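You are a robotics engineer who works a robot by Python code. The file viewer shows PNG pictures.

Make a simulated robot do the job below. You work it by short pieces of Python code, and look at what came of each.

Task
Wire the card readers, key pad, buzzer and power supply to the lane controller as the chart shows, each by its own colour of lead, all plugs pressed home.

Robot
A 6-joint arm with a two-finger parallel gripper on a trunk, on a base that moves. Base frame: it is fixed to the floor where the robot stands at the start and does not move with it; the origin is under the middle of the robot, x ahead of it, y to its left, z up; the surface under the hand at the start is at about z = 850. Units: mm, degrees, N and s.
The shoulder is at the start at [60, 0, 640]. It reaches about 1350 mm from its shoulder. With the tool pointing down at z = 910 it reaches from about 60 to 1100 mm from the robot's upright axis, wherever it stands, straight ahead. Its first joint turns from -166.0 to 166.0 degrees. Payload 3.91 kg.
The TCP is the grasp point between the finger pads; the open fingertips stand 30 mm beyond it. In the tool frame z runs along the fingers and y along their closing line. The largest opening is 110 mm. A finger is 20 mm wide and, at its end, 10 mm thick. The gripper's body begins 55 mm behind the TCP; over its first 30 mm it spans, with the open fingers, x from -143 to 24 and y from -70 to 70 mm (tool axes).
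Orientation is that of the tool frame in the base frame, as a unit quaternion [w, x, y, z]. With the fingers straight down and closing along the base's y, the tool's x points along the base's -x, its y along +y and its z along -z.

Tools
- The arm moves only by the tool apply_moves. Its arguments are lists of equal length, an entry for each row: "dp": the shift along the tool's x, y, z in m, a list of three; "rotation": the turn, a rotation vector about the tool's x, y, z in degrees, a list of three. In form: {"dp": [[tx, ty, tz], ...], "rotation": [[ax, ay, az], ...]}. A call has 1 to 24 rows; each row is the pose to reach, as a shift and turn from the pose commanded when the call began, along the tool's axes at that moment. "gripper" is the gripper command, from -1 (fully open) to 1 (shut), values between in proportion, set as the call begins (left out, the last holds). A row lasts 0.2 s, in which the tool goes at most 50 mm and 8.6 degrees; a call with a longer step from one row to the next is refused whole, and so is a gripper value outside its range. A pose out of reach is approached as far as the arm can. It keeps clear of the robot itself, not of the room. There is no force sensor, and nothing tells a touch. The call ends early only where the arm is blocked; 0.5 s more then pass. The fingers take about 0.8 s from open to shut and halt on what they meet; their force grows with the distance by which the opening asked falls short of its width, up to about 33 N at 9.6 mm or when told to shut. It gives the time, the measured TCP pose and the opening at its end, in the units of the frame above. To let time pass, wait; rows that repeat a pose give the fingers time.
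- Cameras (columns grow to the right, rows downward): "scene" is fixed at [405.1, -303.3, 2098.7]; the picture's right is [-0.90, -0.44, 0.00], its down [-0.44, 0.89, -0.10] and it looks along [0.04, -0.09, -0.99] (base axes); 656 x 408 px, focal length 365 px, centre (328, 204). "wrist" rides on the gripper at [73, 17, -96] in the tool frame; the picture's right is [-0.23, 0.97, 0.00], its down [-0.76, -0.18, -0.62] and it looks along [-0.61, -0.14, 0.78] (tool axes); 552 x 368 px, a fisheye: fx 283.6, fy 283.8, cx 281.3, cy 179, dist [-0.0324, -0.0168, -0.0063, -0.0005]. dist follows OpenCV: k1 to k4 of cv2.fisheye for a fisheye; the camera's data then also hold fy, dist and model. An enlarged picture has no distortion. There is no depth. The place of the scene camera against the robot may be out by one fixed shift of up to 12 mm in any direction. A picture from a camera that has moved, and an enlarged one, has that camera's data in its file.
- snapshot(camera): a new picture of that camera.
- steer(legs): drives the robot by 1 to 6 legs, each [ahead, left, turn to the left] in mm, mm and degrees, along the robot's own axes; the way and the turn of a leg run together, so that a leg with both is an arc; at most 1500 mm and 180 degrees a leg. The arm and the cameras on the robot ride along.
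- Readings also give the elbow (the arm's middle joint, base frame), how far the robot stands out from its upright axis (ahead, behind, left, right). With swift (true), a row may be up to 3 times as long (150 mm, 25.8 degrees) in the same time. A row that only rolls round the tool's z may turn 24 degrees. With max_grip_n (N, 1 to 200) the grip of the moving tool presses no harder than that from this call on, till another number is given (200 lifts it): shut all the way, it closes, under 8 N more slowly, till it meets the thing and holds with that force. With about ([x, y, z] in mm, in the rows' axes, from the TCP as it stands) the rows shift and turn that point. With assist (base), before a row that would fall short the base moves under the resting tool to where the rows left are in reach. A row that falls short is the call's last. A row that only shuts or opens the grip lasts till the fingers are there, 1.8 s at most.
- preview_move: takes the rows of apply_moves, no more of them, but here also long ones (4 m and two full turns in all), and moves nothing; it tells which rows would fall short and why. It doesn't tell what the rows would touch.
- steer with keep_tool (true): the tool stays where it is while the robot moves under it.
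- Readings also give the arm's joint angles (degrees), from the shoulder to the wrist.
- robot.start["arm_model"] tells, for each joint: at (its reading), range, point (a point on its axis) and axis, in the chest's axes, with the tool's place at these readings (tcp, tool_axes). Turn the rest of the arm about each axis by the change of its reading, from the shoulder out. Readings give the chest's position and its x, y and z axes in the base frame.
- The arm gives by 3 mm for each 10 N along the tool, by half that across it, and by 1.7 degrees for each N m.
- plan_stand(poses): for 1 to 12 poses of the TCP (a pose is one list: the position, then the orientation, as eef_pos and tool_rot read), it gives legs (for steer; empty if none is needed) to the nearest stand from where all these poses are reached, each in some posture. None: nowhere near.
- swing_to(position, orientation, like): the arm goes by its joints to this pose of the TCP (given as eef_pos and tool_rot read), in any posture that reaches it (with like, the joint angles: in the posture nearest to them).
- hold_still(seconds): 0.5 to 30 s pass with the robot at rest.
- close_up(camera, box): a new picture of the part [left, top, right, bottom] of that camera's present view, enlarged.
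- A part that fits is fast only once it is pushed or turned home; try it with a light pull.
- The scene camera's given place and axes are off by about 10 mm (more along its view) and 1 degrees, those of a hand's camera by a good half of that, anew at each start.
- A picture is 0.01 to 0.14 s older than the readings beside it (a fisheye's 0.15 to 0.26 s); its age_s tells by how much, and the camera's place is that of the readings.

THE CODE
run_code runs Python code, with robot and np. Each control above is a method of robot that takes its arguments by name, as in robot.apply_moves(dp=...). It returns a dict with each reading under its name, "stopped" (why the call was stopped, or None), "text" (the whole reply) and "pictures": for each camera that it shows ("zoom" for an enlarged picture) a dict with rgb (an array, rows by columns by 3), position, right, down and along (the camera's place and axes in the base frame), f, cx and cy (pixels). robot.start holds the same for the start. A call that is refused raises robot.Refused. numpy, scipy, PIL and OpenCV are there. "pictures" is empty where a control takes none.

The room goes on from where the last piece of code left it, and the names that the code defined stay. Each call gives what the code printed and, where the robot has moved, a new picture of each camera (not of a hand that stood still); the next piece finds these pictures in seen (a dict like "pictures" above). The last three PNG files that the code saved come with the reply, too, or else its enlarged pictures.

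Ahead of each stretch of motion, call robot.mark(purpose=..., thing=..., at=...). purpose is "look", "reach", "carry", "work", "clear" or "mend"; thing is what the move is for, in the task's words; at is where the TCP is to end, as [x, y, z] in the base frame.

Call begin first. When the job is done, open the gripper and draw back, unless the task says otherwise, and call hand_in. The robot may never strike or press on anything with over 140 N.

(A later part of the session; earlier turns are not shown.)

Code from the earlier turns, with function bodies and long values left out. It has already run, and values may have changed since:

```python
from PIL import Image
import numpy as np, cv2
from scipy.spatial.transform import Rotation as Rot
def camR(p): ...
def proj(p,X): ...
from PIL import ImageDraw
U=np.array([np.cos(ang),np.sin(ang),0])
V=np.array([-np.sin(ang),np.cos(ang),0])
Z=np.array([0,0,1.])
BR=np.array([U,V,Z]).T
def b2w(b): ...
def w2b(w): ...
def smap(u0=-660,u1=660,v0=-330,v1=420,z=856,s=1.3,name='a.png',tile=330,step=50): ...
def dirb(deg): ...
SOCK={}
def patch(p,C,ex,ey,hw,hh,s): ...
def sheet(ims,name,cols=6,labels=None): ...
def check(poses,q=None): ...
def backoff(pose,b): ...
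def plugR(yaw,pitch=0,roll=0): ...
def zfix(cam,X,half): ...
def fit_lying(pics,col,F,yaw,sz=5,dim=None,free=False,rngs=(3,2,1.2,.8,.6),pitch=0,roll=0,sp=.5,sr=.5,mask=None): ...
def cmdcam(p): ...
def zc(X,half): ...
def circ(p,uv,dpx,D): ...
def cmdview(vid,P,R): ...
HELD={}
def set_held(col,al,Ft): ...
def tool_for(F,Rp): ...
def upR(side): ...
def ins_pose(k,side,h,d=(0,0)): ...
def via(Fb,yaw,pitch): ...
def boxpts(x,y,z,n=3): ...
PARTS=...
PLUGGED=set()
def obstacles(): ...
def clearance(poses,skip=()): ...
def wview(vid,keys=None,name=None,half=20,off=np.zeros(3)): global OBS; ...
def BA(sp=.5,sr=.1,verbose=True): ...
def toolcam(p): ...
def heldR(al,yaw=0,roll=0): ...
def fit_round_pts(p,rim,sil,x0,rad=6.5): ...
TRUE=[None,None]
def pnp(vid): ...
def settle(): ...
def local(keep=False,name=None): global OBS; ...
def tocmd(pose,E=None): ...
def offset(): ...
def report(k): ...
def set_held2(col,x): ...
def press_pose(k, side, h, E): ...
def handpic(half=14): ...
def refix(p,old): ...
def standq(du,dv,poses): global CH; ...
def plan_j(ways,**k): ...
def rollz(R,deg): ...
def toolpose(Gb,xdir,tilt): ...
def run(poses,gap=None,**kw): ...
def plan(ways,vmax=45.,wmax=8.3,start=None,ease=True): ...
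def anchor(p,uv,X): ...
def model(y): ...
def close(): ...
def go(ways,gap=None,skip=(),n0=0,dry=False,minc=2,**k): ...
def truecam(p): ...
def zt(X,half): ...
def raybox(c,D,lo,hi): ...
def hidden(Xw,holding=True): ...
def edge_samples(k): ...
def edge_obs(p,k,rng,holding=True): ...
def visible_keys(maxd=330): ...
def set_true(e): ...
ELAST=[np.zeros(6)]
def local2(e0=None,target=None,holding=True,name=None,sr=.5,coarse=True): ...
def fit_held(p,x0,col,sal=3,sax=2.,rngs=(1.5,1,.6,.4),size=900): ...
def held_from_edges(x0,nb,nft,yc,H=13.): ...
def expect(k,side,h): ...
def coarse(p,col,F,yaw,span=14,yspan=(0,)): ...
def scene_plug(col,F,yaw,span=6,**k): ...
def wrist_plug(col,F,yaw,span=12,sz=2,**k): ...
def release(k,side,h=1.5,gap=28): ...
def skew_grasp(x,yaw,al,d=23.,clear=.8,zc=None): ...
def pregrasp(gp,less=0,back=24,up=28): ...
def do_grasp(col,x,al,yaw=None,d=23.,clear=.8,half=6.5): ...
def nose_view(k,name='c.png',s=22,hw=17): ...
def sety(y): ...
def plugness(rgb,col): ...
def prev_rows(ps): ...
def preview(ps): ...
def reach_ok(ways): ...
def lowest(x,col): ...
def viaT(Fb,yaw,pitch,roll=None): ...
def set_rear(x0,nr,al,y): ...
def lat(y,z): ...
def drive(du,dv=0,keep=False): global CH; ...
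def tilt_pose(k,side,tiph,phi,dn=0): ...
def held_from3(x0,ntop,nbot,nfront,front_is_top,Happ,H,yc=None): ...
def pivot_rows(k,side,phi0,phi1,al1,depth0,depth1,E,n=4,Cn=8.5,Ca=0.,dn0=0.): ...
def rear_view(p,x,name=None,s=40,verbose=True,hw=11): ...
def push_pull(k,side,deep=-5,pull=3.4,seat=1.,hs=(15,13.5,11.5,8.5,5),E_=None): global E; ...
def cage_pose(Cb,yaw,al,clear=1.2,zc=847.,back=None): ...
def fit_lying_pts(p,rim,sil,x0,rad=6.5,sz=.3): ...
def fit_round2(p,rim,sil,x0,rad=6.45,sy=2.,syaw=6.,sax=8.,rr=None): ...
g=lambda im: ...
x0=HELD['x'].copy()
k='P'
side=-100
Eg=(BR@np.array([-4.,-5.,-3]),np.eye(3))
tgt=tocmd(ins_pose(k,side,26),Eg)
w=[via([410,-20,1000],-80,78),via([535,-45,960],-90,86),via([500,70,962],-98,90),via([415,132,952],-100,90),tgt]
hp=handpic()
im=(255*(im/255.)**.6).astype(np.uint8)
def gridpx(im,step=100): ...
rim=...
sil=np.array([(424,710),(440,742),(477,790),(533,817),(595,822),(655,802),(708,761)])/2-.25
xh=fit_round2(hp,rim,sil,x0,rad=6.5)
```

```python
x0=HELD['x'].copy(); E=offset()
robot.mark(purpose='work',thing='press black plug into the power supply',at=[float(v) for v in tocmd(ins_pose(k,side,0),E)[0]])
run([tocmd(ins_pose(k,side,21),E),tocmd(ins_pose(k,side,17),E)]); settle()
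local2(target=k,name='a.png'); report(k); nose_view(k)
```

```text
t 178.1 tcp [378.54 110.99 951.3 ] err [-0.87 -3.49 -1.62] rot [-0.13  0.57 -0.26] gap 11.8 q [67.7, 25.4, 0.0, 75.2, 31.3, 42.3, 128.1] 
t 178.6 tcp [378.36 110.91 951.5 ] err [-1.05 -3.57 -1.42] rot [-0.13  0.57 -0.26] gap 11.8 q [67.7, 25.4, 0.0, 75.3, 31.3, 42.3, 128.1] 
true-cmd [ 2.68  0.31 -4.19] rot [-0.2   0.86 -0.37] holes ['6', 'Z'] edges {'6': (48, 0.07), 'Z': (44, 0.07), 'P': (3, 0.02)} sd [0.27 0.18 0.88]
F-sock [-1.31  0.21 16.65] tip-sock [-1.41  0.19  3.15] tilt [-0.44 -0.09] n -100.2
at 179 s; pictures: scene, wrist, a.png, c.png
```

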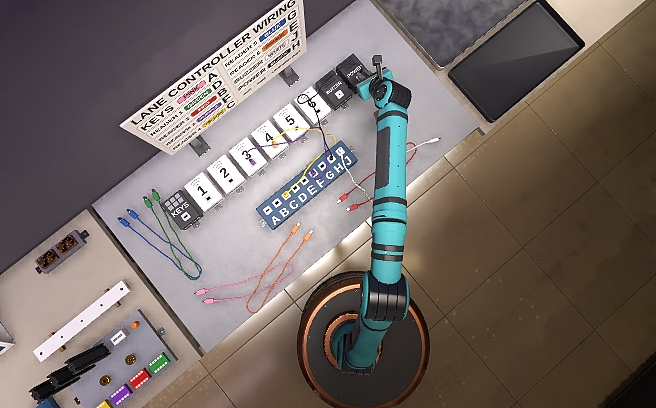

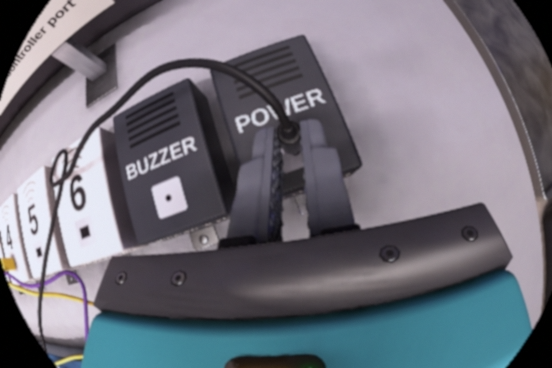

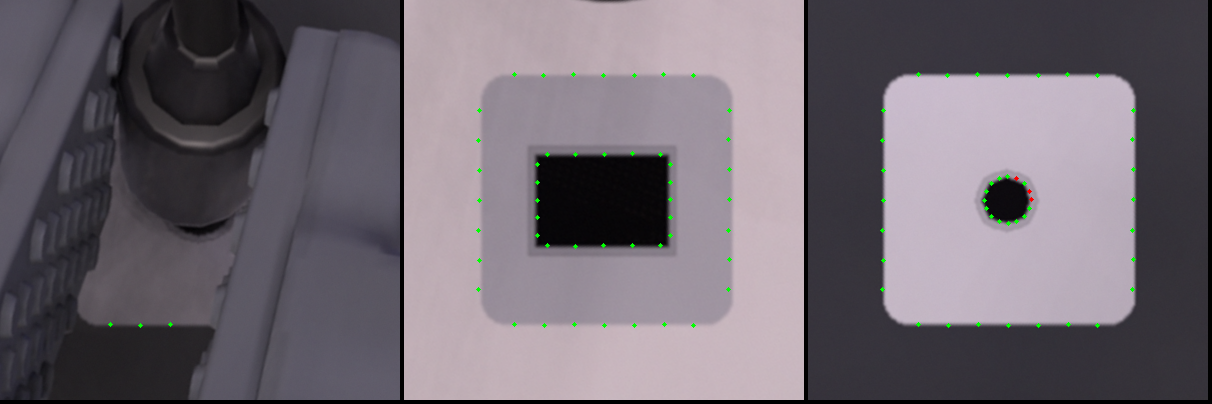

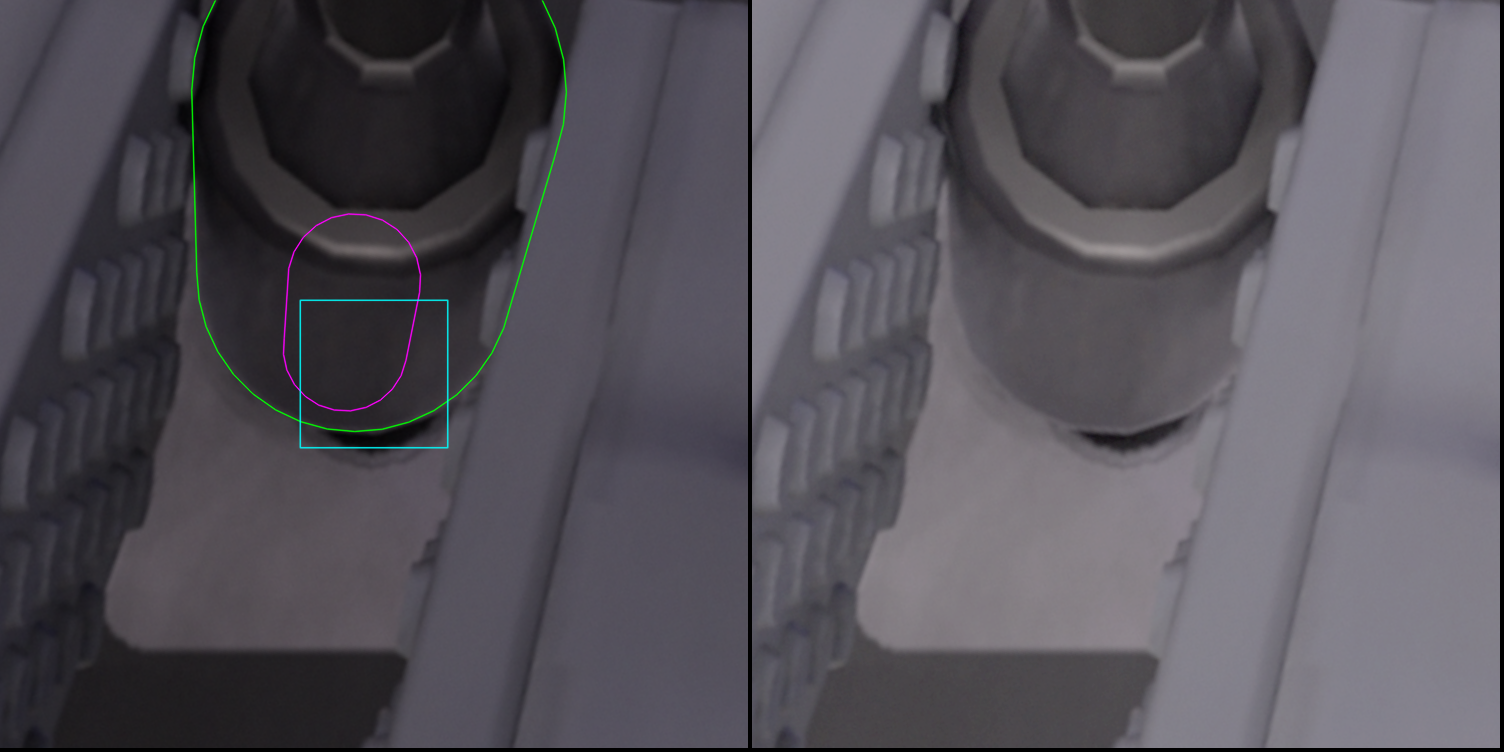

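```python
E=offset()
run([tocmd(ins_pose(k,side,15.2),E)]); settle()
local2(target=k); report(k); nose_view(k)
tip=((TRUE[0]+TRUE[1]@(HELD['F']+13.5*HELD['R'][:,0]))-SOCK[k])@BR
if np.hypot(*tip[:2])<.55:
    h=push_pull(k,side,hs=(13.5,11.5,8.5,5))
    hp=handpic(); im=rear_view(hp,x0,'b.png',s=30,verbose=False)
```

```text
t 179.3 tcp [377.36 109.47 950.5 ] err [-3.1  -4.71 -0.9 ] rot [-0.2   0.32  0.04] gap 11.8 q [67.8, 25.4, 0.0, 75.4, 31.5, 42.0, 127.1] 
t 179.8 tcp [377.58 109.46 950.  ] err [-2.88 -4.72 -1.4 ] rot [-0.2   0.32  0.04] gap 11.8 q [67.8, 25.4, 0.0, 75.4, 31.5, 42.0, 127.0] 
true-cmd [ 2.45  0.36 -4.11] rot [-0.19  0.54  0.02] holes ['6', 'Z'] edges {'6': (48, 0.11), 'Z': (44, 0.04), 'P': (2, 0.02)} sd [0.27 0.18 0.87]
F-sock [-0.12  0.06 15.29] tip-sock [-0.05  0.06  1.79] tilt [0.32 0.01] n -99.6
t 182.0 tcp [377.71 110.4  936.9 ] err [-2.96 -3.77 -2.65] rot [-0.    0.71 -0.  ] gap 11.7 q [67.8, 25.6, 0.0, 76.5, 32.6, 41.0, 126.5] 
t 182.5 tcp [377.76 110.53 937.  ] err [-2.91 -3.64 -2.55] rot [-0.11  0.65  0.08] gap 11.7 q [67.8, 25.6, 0.0, 76.4, 32.4, 41.1, 126.7] 
true-cmd [ 1.8   0.7  -4.89] rot [-0.13  0.9  -0.01] holes ['6', 'Z'] edges {'6': (48, 0.1), 'Z': (44, 0.04), 'P': (2, 0.0)} sd [0.24 0.19 0.83]
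F-sock [-0.82  0.37  2.63] tip-sock [ -0.9    0.38 -10.87] tilt [-0.36  0.06] n -100.0
seat height 2.63, pull stretch 0.77 mm
at 183 s; pictures: scene, wrist, c.png, b.png
```

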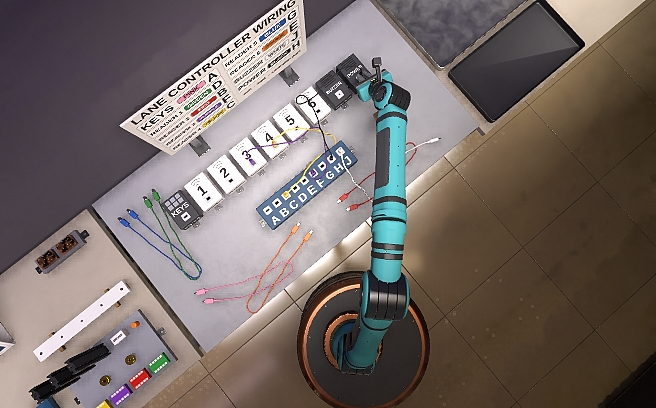

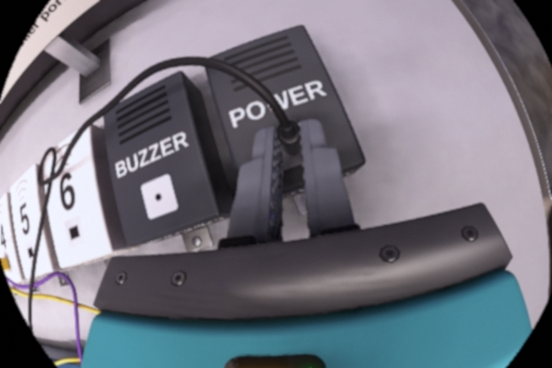

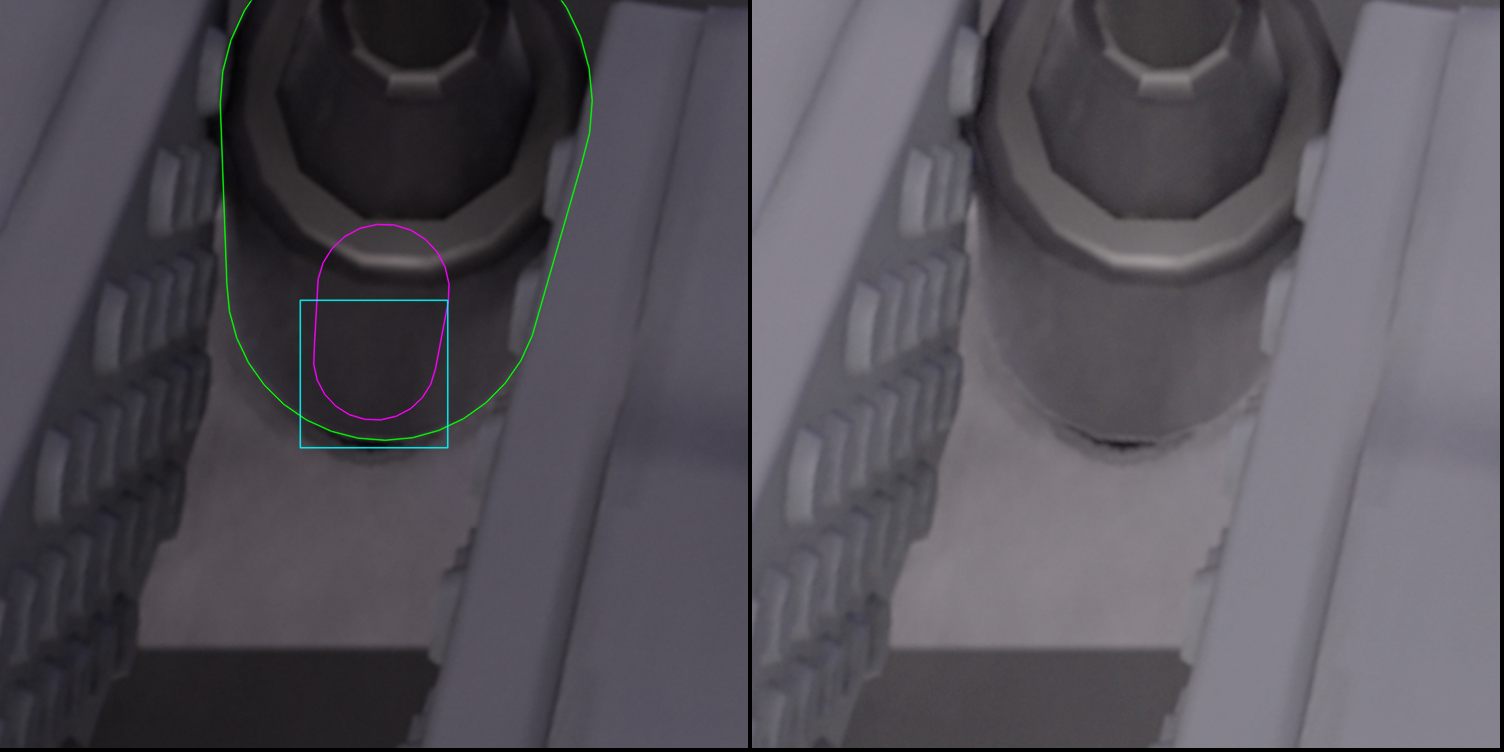

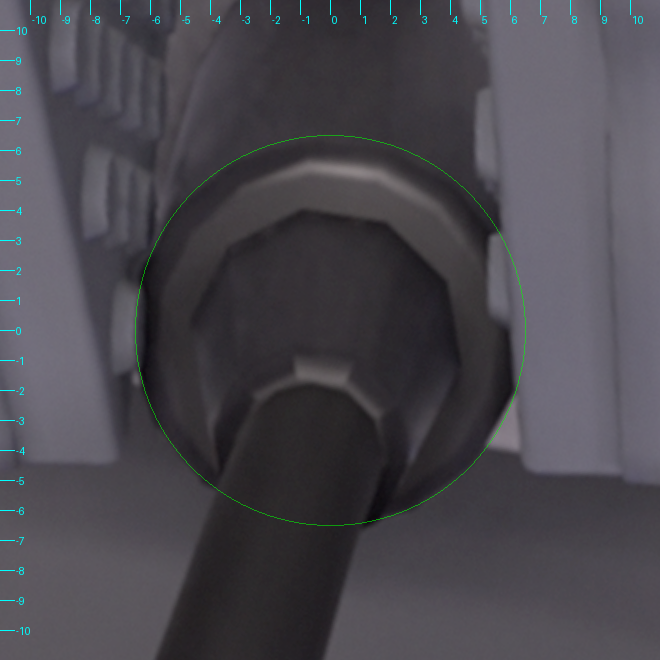

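```python
run([press_pose(k,side,4.4,E)]); settle(); local2(expect(k,side,2.6),target=k); report(k)
```

```text
t 182.9 tcp [377.76 110.53 937.  ] err [-2.91 -3.64 -3.55] rot [-0.11  0.65  0.08] gap 11.7 q [67.8, 25.6, 0.0, 76.4, 32.4, 41.2, 126.7] 
t 183.4 tcp [377.81 110.66 937.1 ] err [-2.86 -3.51 -3.45] rot [-0.38  0.77  0.02] gap 11.7 q [67.8, 25.6, 0.0, 76.3, 32.2, 41.3, 126.8] 
true-cmd [ 1.87  0.73 -5.78] rot [-0.25  0.95  0.03] holes ['6', 'Z'] edges {'6': (48, 0.11), 'Z': (44, 0.04), 'P': (2, 0.0)} sd [0.24 0.19 0.82]
F-sock [-0.77  0.35  2.71] tip-sock [ -0.86   0.34 -10.78] tilt [-0.41 -0.06] n -100.0
at 183 s; pictures: scene, wrist, 812_zoom.png, 813_zoom.png, 814_zoom.png
```

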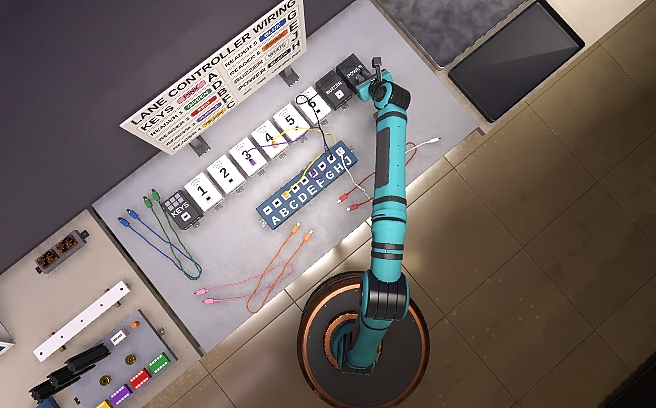

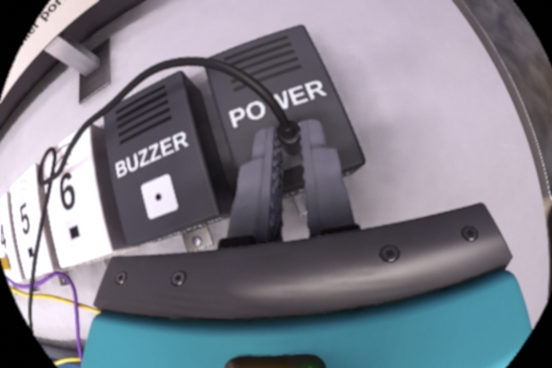

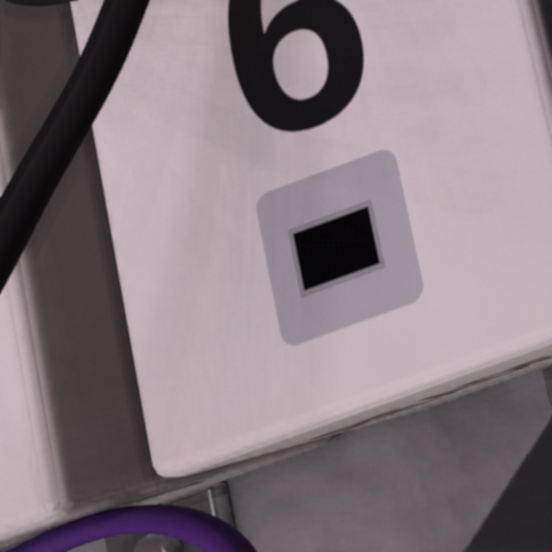

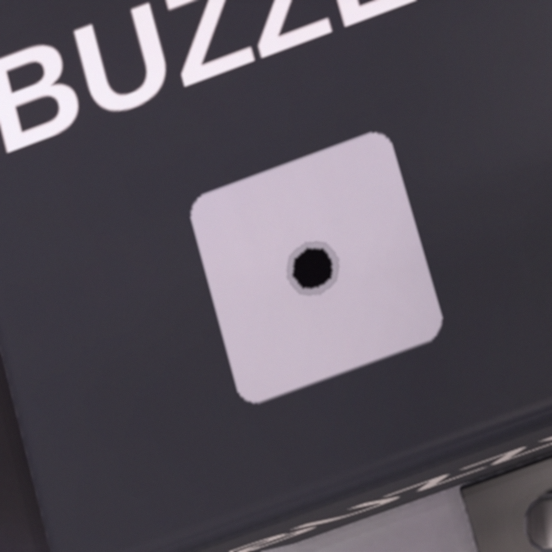

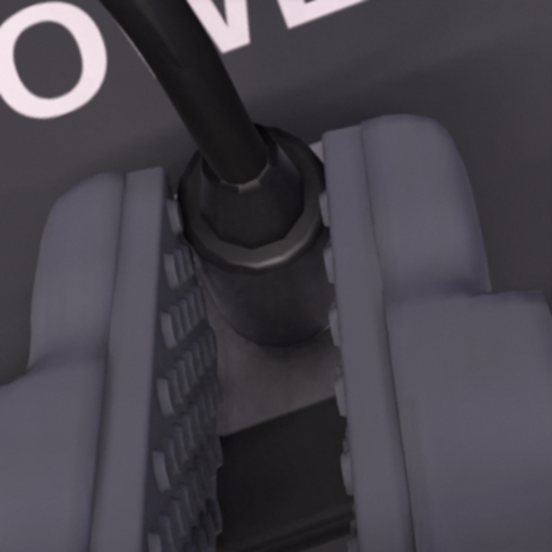

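```python
PLUGGED.add('P')
m=smap(-560,-40,-290,-60,850,3.6,'a.png',tile=180,step=20)
ims=[]
for (u,v) in [(-305,-178),(-372,-208),(-298,-228),(-212,-200)]:
    p=zfix('scene',b2w([u,v,850]),55); ims.append(patch(p,b2w([u,v,850]),U,V,24,24,10))
sheet(ims,'b.png',4)
```

```text
at 183 s; pictures: a.png, b.png
```

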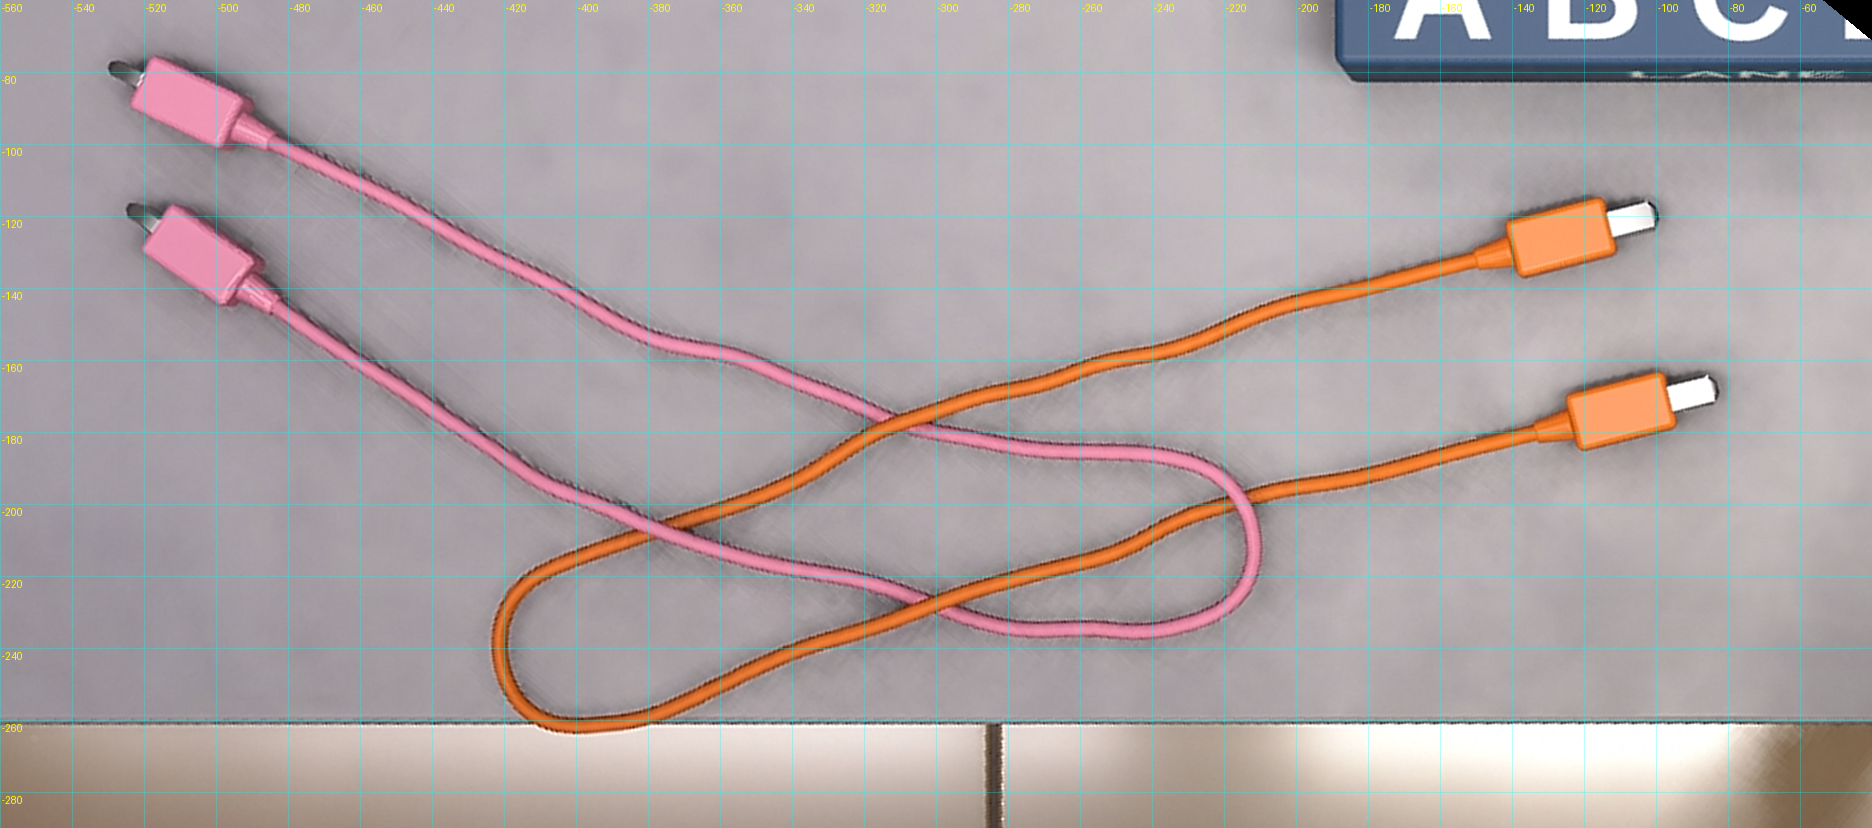

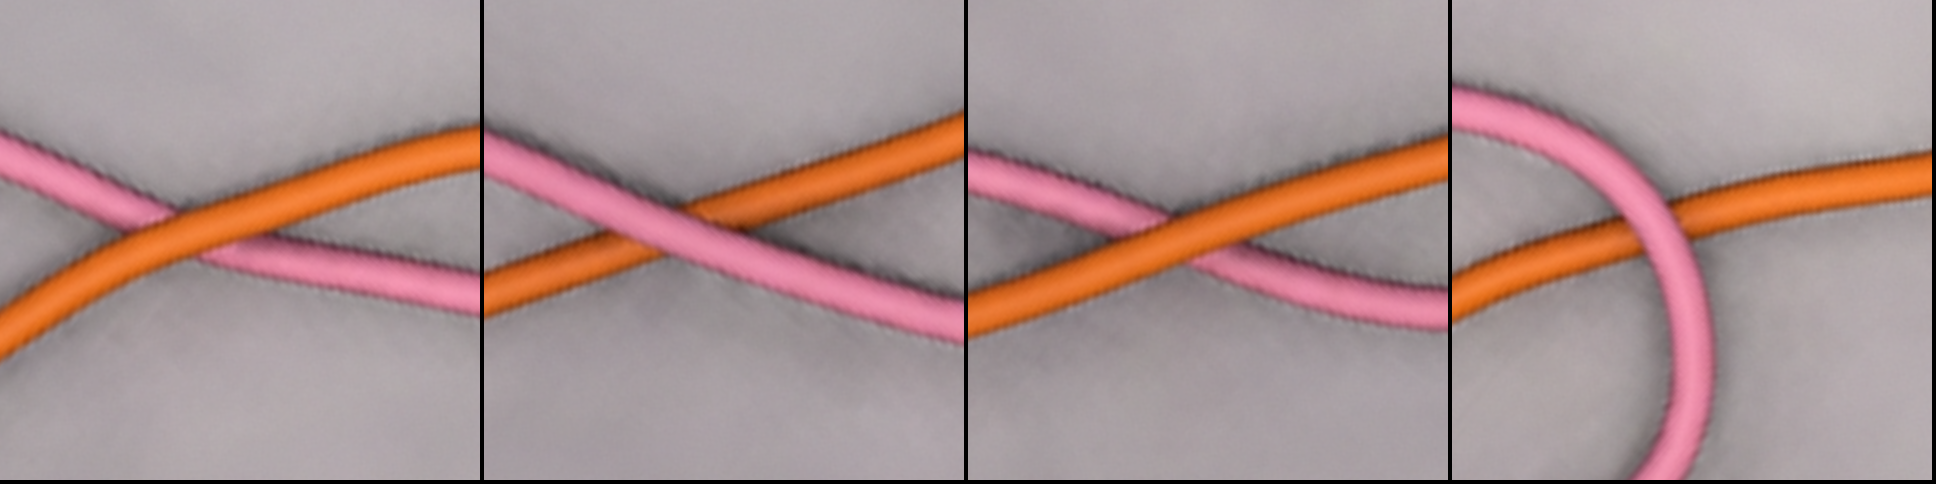

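```python
m=smap(-620,-380,-70,320,850,3.6,'a.png',tile=130,step=20)
ims=[]
for (u,v) in [(-487,108),(-462,10),(-508,-5),(-490,-40),(-465,-30),(-508,-25)]:
    p=zfix('scene',b2w([u,v,850]),55); ims.append(patch(p,b2w([u,v,850]),U,V,30,30,10))
sheet(ims,'b.png',3)
```

```text
at 183 s; pictures: a.png, b.png
```

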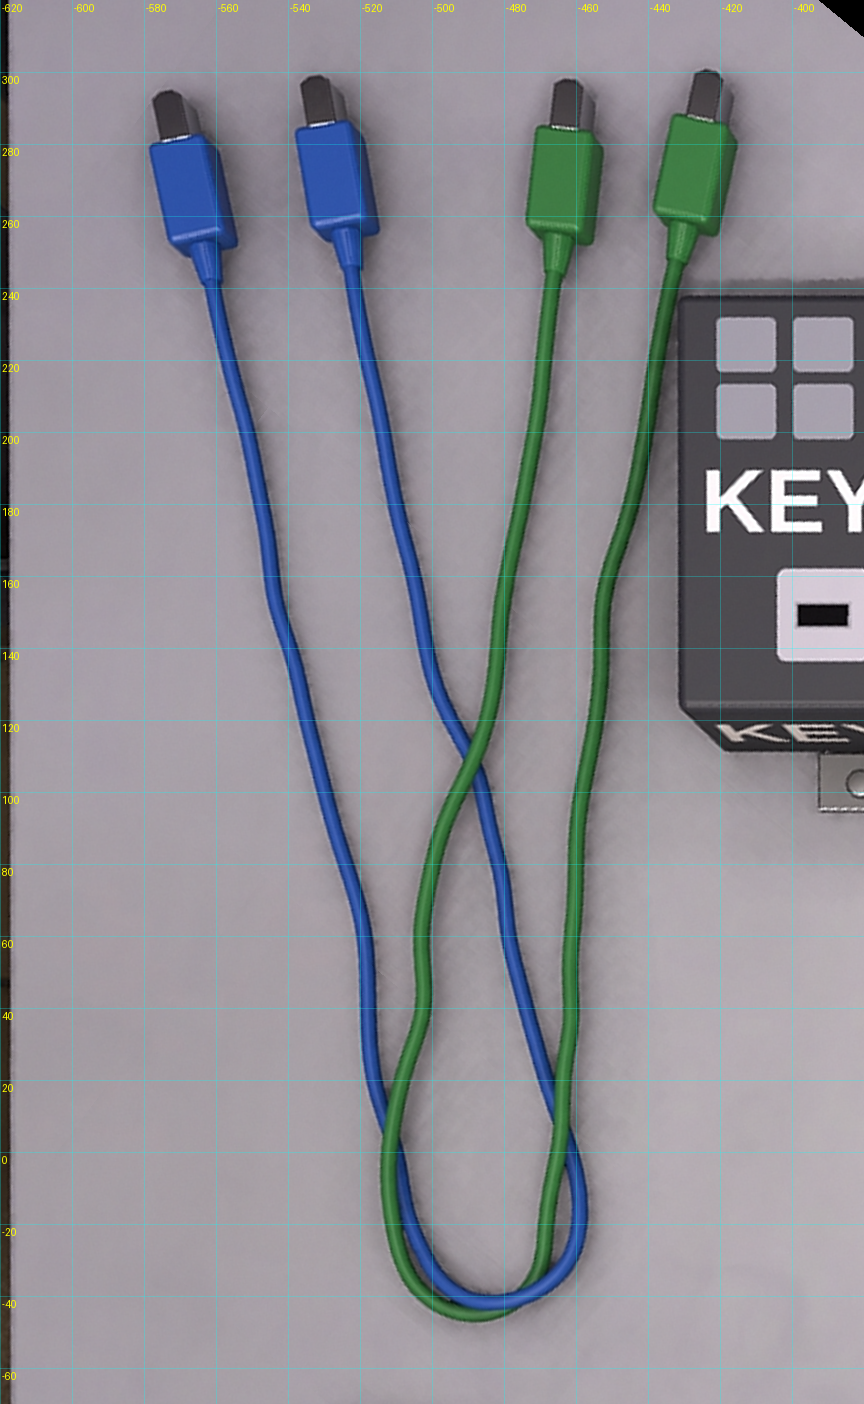

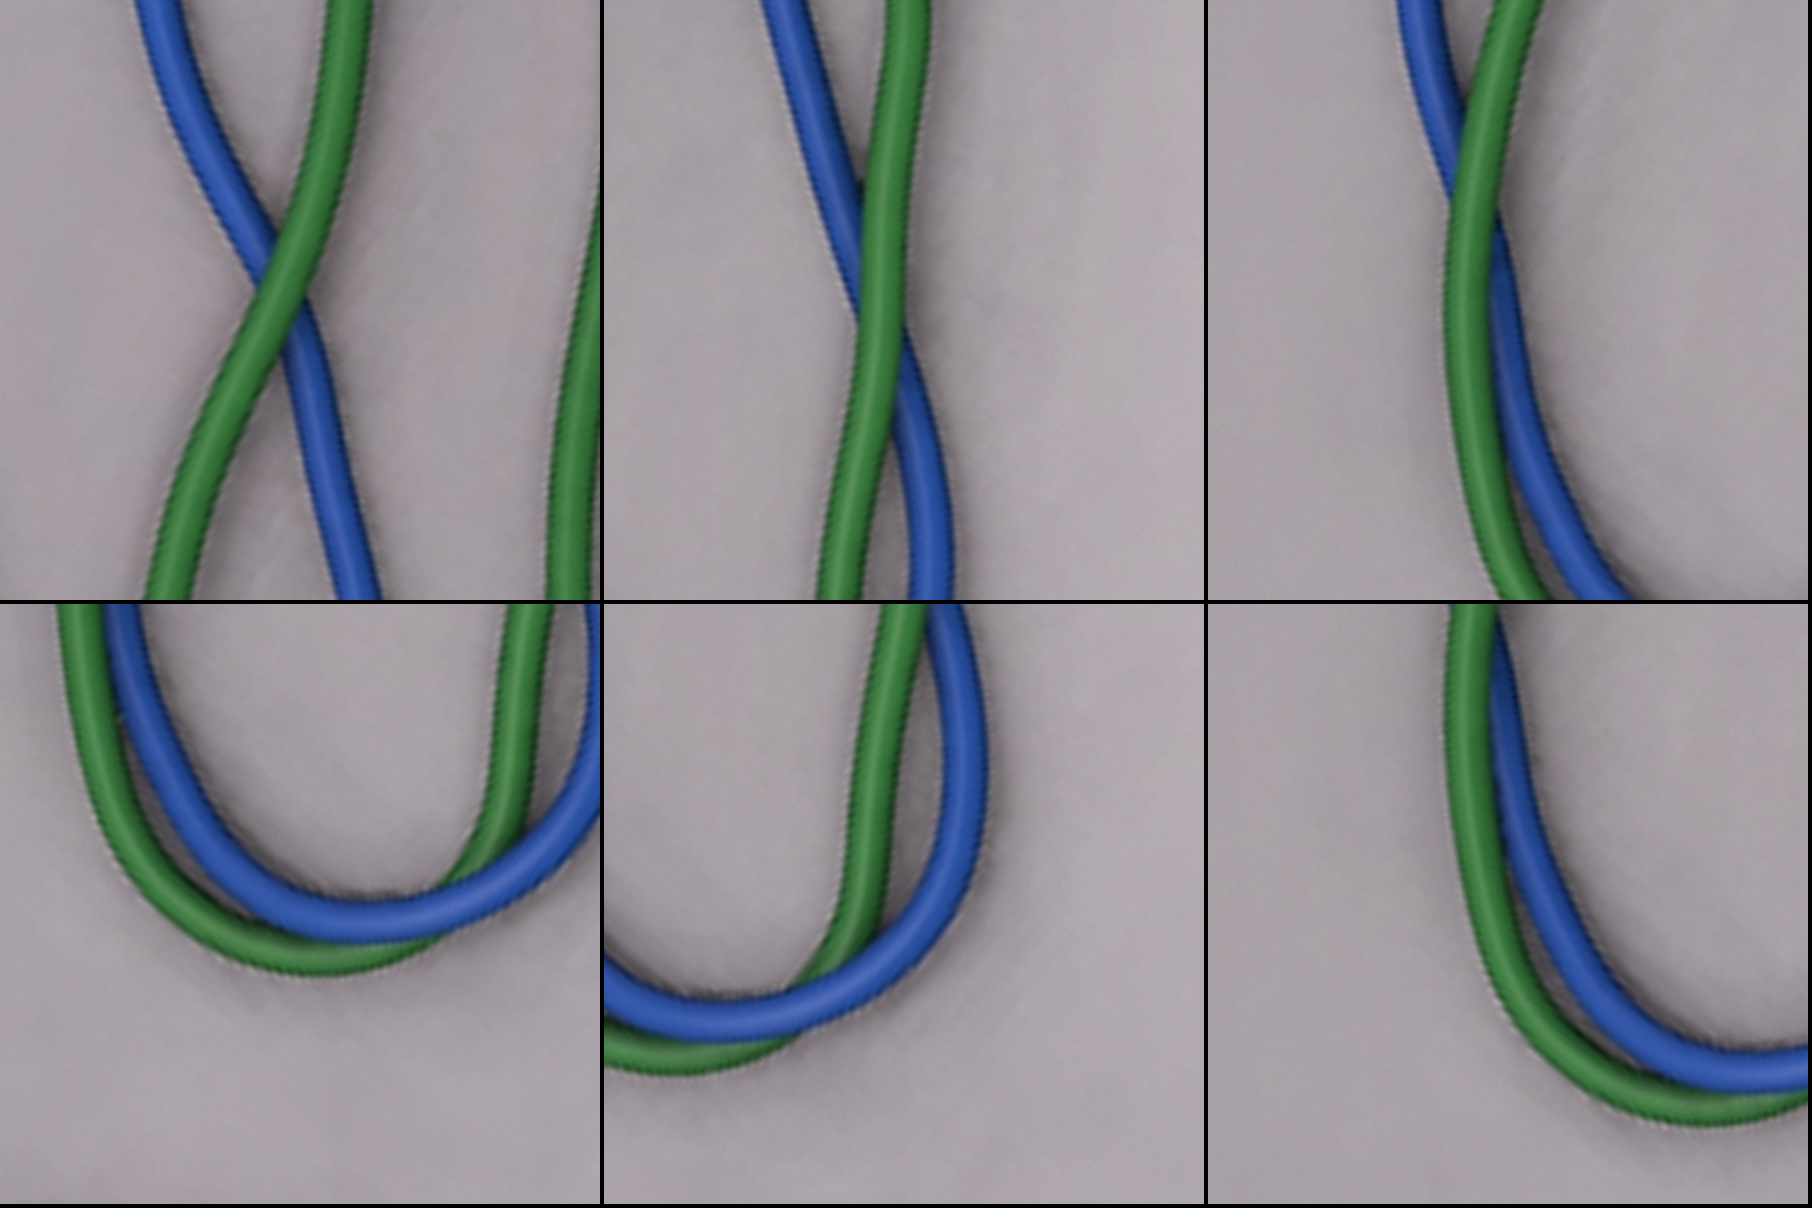

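```python
xg,ov=scene_plug('green',[-463,285],87); xg2,ov2=scene_plug('green',[-425,287],83); sheet(ov+ov2,'a.png')
keep=dict(HELD)
def try_held(col,al,d=23.5,half=6.5,clear=.8):
    a=np.radians(al); p=np.array([-np.sin(a),0,np.cos(a)]); n=np.array([-np.cos(a),0,-np.sin(a)])
    set_held2(col,[*(np.array([10,0,30])+d*p+(half-clear+.6)*n+[0,-.4,0]),al,0,0])
for al in (34.5,37,39,41,43):
    print('== al',al)
    for hy in (87,72):
        print(' GL hand yaw',hy,end=' '); clearance([skew_grasp(xg,hy,al,23.5,.8,847)])
    for hy in (83,55):
        print(' GR hand yaw',hy,end=' '); clearance([skew_grasp(xg2,hy,al,23.5,.8,847)])
    try_held('green',al)
    for kk,sd in (('1',180),('D',180)): print(' ',kk,sd,end=' '); clearance([ins_pose(kk,sd,0)])
HELD.update(keep)
print({n:(p.min(0).round(),p.max(0).round()) for n,p in PARTS.items()})
```

```text
coarse 0.83 [-461.   281.   852.5] 82
green [-460.9   281.33  852.5    83.45    0.03   -0.23   28.     15.9    13.  ] [83] 80 0.05 sd [0.08 0.1  0.05 0.32 0.48 0.4 ]
coarse 0.83 [-423.   285.   852.5] 78
green [-423.29  284.08  852.5    77.89    0.06   -0.31   28.     15.9    13.  ] [83] 82 0.06 sd [0.08 0.1  0.05 0.32 0.48 0.4 ]
== al 34.5
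 GL hand yaw 87 clear [(-5.0, ('body', 'devK'), 0), (2.2, ('finger', 'table'), 0), (6.1, ('cam', 'table'), 0), (21.5, ('finger', 'devK'), 0)]
 GL hand yaw 72 clear [(0.5, ('body', 'devK'), 0), (2.2, ('finger', 'table'), 0), (6.1, ('cam', 'table'), 0)]
 GR hand yaw 83 clear [(-7.4, ('finger', 'devK'), 0), (-5.0, ('body', 'devK'), 0), (2.2, ('finger', 'table'), 0), (6.1, ('cam', 'table'), 0)]
 GR hand yaw 55 clear [(-4.4, ('body', 'devK'), 0), (2.2, ('finger', 'table'), 0), (3.8, ('finger', 'devK'), 0), (6.1, ('cam', 'table'), 0)]
  1 180 clear [(11.1, ('finger', 'dev1'), 0), (11.6, ('bulge', 'devK'), 0)]
  D 180 clear [(4.9, ('finger', 'plugC'), 0), (8.4, ('bulge', 'ctrl'), 0), (10.6, ('finger', 'ctrl'), 0)]
== al 37
 GL hand yaw 87 clear [(-1.6, ('body', 'devK'), 0), (2.2, ('finger', 'table'), 0), (13.4, ('cam', 'table'), 0), (21.6, ('finger', 'devK'), 0)]
 GL hand yaw 72 clear [(0.0, ('body', 'devK'), 0), (2.2, ('finger', 'table'), 0), (13.4, ('cam', 'table'), 0)]
 GR hand yaw 83 clear [(-6.3, ('finger', 'devK'), 0), (-1.6, ('body', 'devK'), 0), (2.2, ('finger', 'table'), 0), (13.4, ('cam', 'table'), 0)]
 GR hand yaw 55 clear [(-1.6, ('body', 'devK'), 0), (2.2, ('finger', 'table'), 0), (2.8, ('finger', 'devK'), 0), (13.4, ('cam', 'table'), 0)]
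  1 180 clear [(5.3, ('bulge', 'devK'), 0), (10.4, ('finger', 'dev1'), 0)]
  D 180 clear [(2.0, ('bulge', 'ctrl'), 0), (3.1, ('finger', 'plugC'), 0), (9.9, ('finger', 'ctrl'), 0)]
== al 39
 GL hand yaw 87 clear [(1.0, ('body', 'devK'), 0), (2.2, ('finger', 'table'), 0), (18.7, ('cam', 'table'), 0), (21.5, ('finger', 'devK'), 0)]
 GL hand yaw 72 clear [(1.0, ('body', 'devK'), 0), (2.2, ('finger', 'table'), 0), (18.7, ('cam', 'table'), 0)]
 GR hand yaw 83 clear [(-5.4, ('finger', 'devK'), 0), (1.0, ('body', 'devK'), 0), (2.2, ('finger', 'table'), 0), (18.7, ('cam', 'table'), 0)]
 GR hand yaw 55 clear [(1.0, ('body', 'devK'), 0), (2.2, ('finger', 'table'), 0), (2.4, ('finger', 'devK'), 0), (18.7, ('cam', 'table'), 0)]
  1 180 clear [(0.3, ('bulge', 'devK'), 0), (9.8, ('finger', 'dev1'), 0)]
  D 180 clear [(-0.1, ('bulge', 'ctrl'), 0), (1.6, ('finger', 'plugC'), 0), (9.4, ('finger', 'ctrl'), 0)]
== al 41
 GL hand yaw 87 clear [(2.2, ('finger', 'table'), 0), (3.6, ('body', 'devK'), 0), (21.5, ('finger', 'devK'), 0), (23.8, ('cam', 'table'), 0)]
 GL hand yaw 72 clear [(2.2, ('finger', 'table'), 0), (3.6, ('body', 'devK'), 0), (23.8, ('cam', 'table'), 0)]
 GR hand yaw 83 clear [(-4.5, ('finger', 'devK'), 0), (2.2, ('finger', 'table'), 0), (3.6, ('body', 'devK'), 0), (23.8, ('cam', 'table'), 0)]
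 GR hand yaw 55 clear [(2.2, ('finger', 'table'), 0), (3.1, ('finger', 'devK'), 0), (3.6, ('body', 'devK'), 0), (23.8, ('cam', 'table'), 0)]
  1 180 clear [(-0.9, ('bulge', 'devK'), 0), (9.3, ('finger', 'dev1'), 0), (22.8, ('bulge', 'table'), 0)]
  D 180 clear [(-5.1, ('bulge', 'ctrl'), 0), (0.1, ('finger', 'plugC'), 0), (8.8, ('finger', 'ctrl'), 0), (22.1, ('bulge', 'table'), 0)]
== al 43
 GL hand yaw 87 clear [(2.2, ('finger', 'table'), 0), (6.1, ('body', 'devK'), 0), (21.5, ('finger', 'devK'), 0)]
 GL hand yaw 72 clear [(2.2, ('finger', 'table'), 0), (6.1, ('body', 'devK'), 0)]
 GR hand yaw 83 clear [(-3.5, ('finger', 'devK'), 0), (2.2, ('finger', 'table'), 0), (6.1, ('body', 'devK'), 0)]
 GR hand yaw 55 clear [(2.2, ('finger', 'table'), 0), (4.1, ('finger', 'devK'), 0), (6.1, ('body', 'devK'), 0)]
  1 180 clear [(-1.9, ('bulge', 'devK'), 0), (8.8, ('finger', 'dev1'), 0), (16.5, ('bulge', 'table'), 0)]
  D 180 clear [(-10.0, ('bulge', 'ctrl'), 0), (-1.4, ('finger', 'plugC'), 0), (8.3, ('finger', 'ctrl'), 0), (15.9, ('bulge', 'table'), 0)]
{'finger': (array([-10., -22., -55.]), array([10., 22., 30.])), 'body': (array([ -24.,  -70., -110.]), array([ 24.,  70., -55.])), 'bulge': (array([-154.,  -33., -110.]), array([-100.,   33.,  -42.])), 'cam': (array([  65.,    4., -125.]), array([102.,  35., -93.])), 'wrist': (array([ -52.,  -52., -250.]), array([  52.,   52., -135.]))}
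at 183 s; pictures: a.png
```

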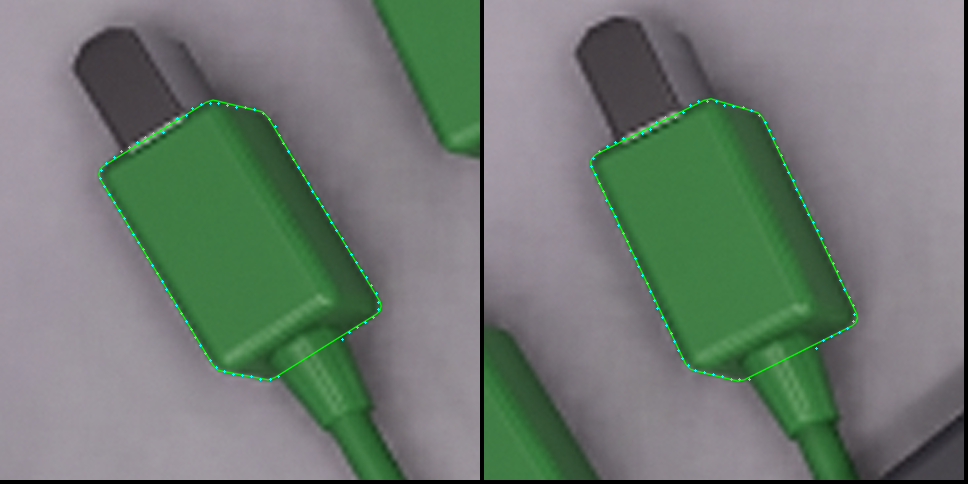

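```python
def rolled_grasp(x,hy,al,roll,d=23.5,clear=.8,zc=847.,gap=28):
    P,R=skew_grasp(x,hy,al,d,0.,zc); ax=dirb(hy); C=P+R@np.array([10,0,30.])+Z*6.5
    Q=Rot.from_rotvec(ax*np.radians(roll)).as_matrix(); P=C+Q@(P-C); R=Q@R
    low=min((P+R@np.array([10,s*(gap/2+8),30.]))[2] for s in(1,-1))
    return (P+Z*(zc+clear-low),R)
for nm,xx,opts in (('GL',xg,[(70,35,0),(64,35,0),(70,35.5,-4),(75,35.5,-6),(83,36,-7)]),('GR',xg2,[(55,35.5,-6),(55,36,-9),(48,35.5,-6),(45,35.5,0),(40,35.5,0)])):
    for hy,al,ro in opts:
        print(nm,hy,al,ro,end=' '); clearance([rolled_grasp(xx,hy,al,ro)])
```

```text
GL 70 35 0 clear [(2.2, ('finger', 'table'), 0), (3.9, ('body', 'devK'), 0), (7.6, ('cam', 'table'), 0)]
GL 64 35 0 clear [(2.2, ('finger', 'table'), 0), (7.6, ('cam', 'table'), 0), (14.6, ('body', 'devK'), 0)]
GL 70 35.5 -4 clear [(2.2, ('finger', 'table'), 0), (6.6, ('body', 'devK'), 0), (9.7, ('cam', 'table'), 0)]
GL 75 35.5 -6 clear [(2.2, ('finger', 'table'), 0), (5.8, ('body', 'devK'), 0), (10.1, ('cam', 'table'), 0)]
GL 83 36 -7 clear [(2.2, ('finger', 'table'), 0), (8.0, ('body', 'devK'), 0), (11.7, ('cam', 'table'), 0)]
GR 55 35.5 -6 clear [(2.2, ('finger', 'table'), 0), (5.8, ('body', 'devK'), 0), (7.6, ('finger', 'devK'), 0), (10.1, ('cam', 'table'), 0)]
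GR 55 36 -9 clear [(2.2, ('finger', 'table'), 0), (10.2, ('finger', 'devK'), 0), (11.0, ('body', 'devK'), 0), (12.0, ('cam', 'table'), 0)]
GR 48 35.5 -6 clear [(2.2, ('finger', 'table'), 0), (10.1, ('cam', 'table'), 0), (11.1, ('finger', 'devK'), 0), (12.4, ('body', 'devK'), 0)]
GR 45 35.5 0 clear [(2.2, ('finger', 'table'), 0), (9.0, ('cam', 'table'), 0), (9.4, ('finger', 'devK'), 0), (13.9, ('body', 'devK'), 0)]
GR 40 35.5 0 clear [(2.2, ('finger', 'table'), 0), (9.0, ('cam', 'table'), 0), (12.4, ('finger', 'devK'), 0), (20.2, ('body', 'devK'), 0)]
at 183 s; pictures: none, as the robot has not moved
```

```python
off=np.array([10.,-8.,0,0])   # expected cmd-true shift at the far left
xg_c=xg[:4]+off
gp=rolled_grasp(xg_c,69,35,-3); pg=pregrasp(gp,less=0,back=22,up=30)
st=press_pose('P',-100,2.6,E)
w=[backoff(st,60),toolpose([300,40,1040],95,-25),toolpose([-100,50,1050],165,5),toolpose([-430,130,985],232,40),toolpose([-474,205,915],248,53),pg]
ps=plan(w,start=st); check(ps); clearance(ps[2:]); assert preview(ps); print(len(ps))
release('P',-100,2.6,gap=30)
robot.mark(purpose='reach',thing='green lead, first plug',at=[float(v) for v in gp[0]])
go(w,n0=2); settle()
x,ov=wrist_plug('green',[xg_c[0],xg_c[1],853.],xg[3],span=16,sr=3)
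sheet(ov,'a.png')
```

```text
qmin [ -0.  11.   0.  66. -62.  42.  73.   0.] qmax [ 70.  25.   0.  93.  32.  93. 131.   0.] maxstep [ 4.  3.  0.  5.  7. 11.  5.  0.]
clear [(18.4, ('finger', 'devK'), 26)]
29
t 184.2 tcp [379.73 110.53 937.5 ] err [-0.94 -3.64 -1.25] rot [0.03 0.41 0.12] gap 29.5 q [67.8, 25.6, 0.0, 76.5, 32.6, 40.9, 126.4] 
qmin [ -0.  11.   0.  66. -62.  42.  73.   0.] qmax [ 70.  25.   0.  93.  32.  93. 131.   0.] maxstep [ 4.  3.  0.  5.  7. 11.  5.  0.]
clear [(18.4, ('finger', 'devK'), 26)]
rows 29
t 190.1 tcp [-426.06  106.54 1017.6 ] err [-3.75 -1.6   3.36] rot [-0.44  0.64 -0.05] gap 29.5 q [2.2, 10.9, 0.0, 86.7, -34.9, 68.7, 73.6] 
t 191.7 tcp [-473.26  211.74  906.6 ] err [-2.52 -0.99  2.28] rot [-0.23  0.36  0.04] gap 29.5 q [1.1, 18.2, 0.0, 93.5, -61.3, 41.9, 84.5] 
t 192.2 tcp [-472.93  211.99  906.1 ] err [-2.19 -0.73  1.78] rot [ 0.03  0.26 -0.01] gap 29.5 q [1.1, 18.2, 0.0, 93.5, -61.4, 41.9, 84.6] 
coarse 0.73 [-442.9   271.33  853.  ] 83.45226865661724
green [-441.73  275.17  852.22   84.61    0.04    0.86   28.     15.9    13.  ] [78] 74 0.07 sd [0.46 1.03 0.26 0.66 0.33 0.69]
at 192 s; pictures: scene, wrist, a.png
```

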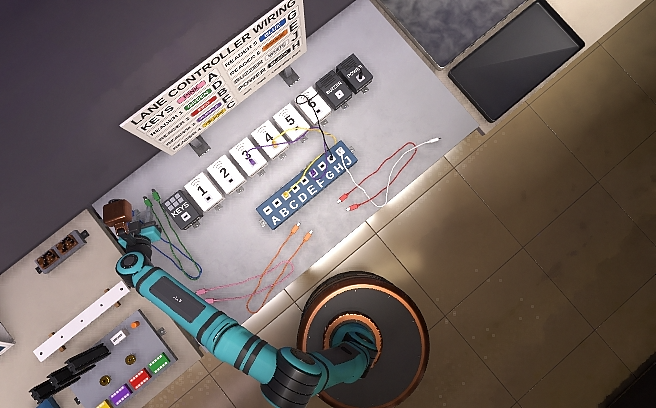

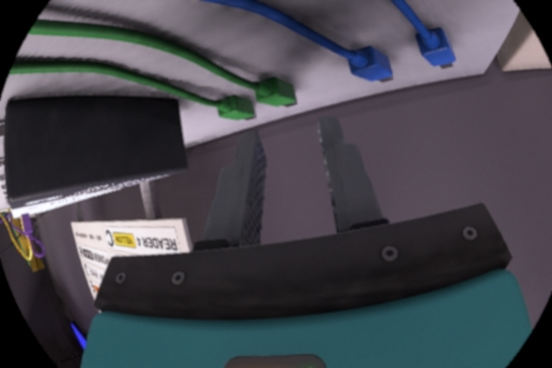

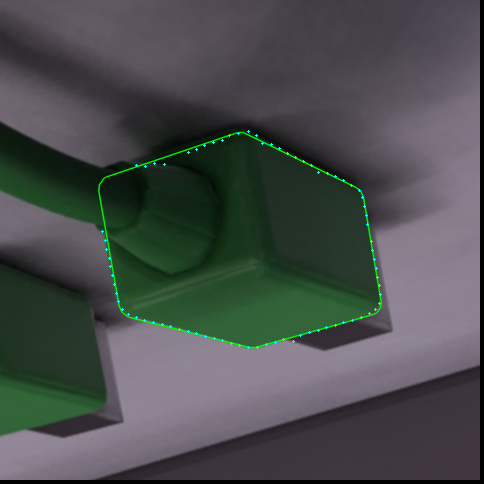

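```python
def onplane(p,uv,z):
    uv=np.atleast_2d(np.array(uv,float)); d=np.c_[(uv[:,0]-p['cx'])/p['f'],(uv[:,1]-p['cy'])/p['f'],np.ones(len(uv))]@camR(p).T
    return w2b(p['position']+d*((z-p['position'][2])/d[:,2])[:,None])
p=zc(b2w([-402,222,866]),45)
im=cv2.resize(p['rgb'],None,fx=2,fy=2,interpolation=cv2.INTER_CUBIC); im=(255*(im/255.)**.6).astype(np.uint8)
for du in (19,):
    B=np.array([[-421.3+du,vv-6,zz] for vv,zz in ((150,846),(231,846),(231,888),(150,888))])
    q=proj(p,b2w(B)); cv2.polylines(im,[np.round(q*2*8).astype(np.int32)],False,(0,255,0),1,cv2.LINE_AA,3)
gridpx(im).save('a.png')
x2,ov=wrist_plug('green',[xg2[0]+19,xg2[1]-6,853.],xg2[3],span=6,sr=3)
```

```text
coarse 0.79 [-406.29  274.08  853.  ] 77.88680882742152
green [-403.    279.43  852.04   79.75   -0.32    0.51   28.     15.9    13.  ] [80] 67 0.08 sd [0.71 1.08 0.26 0.72 0.38 0.72]
at 192 s; pictures: a.png
```

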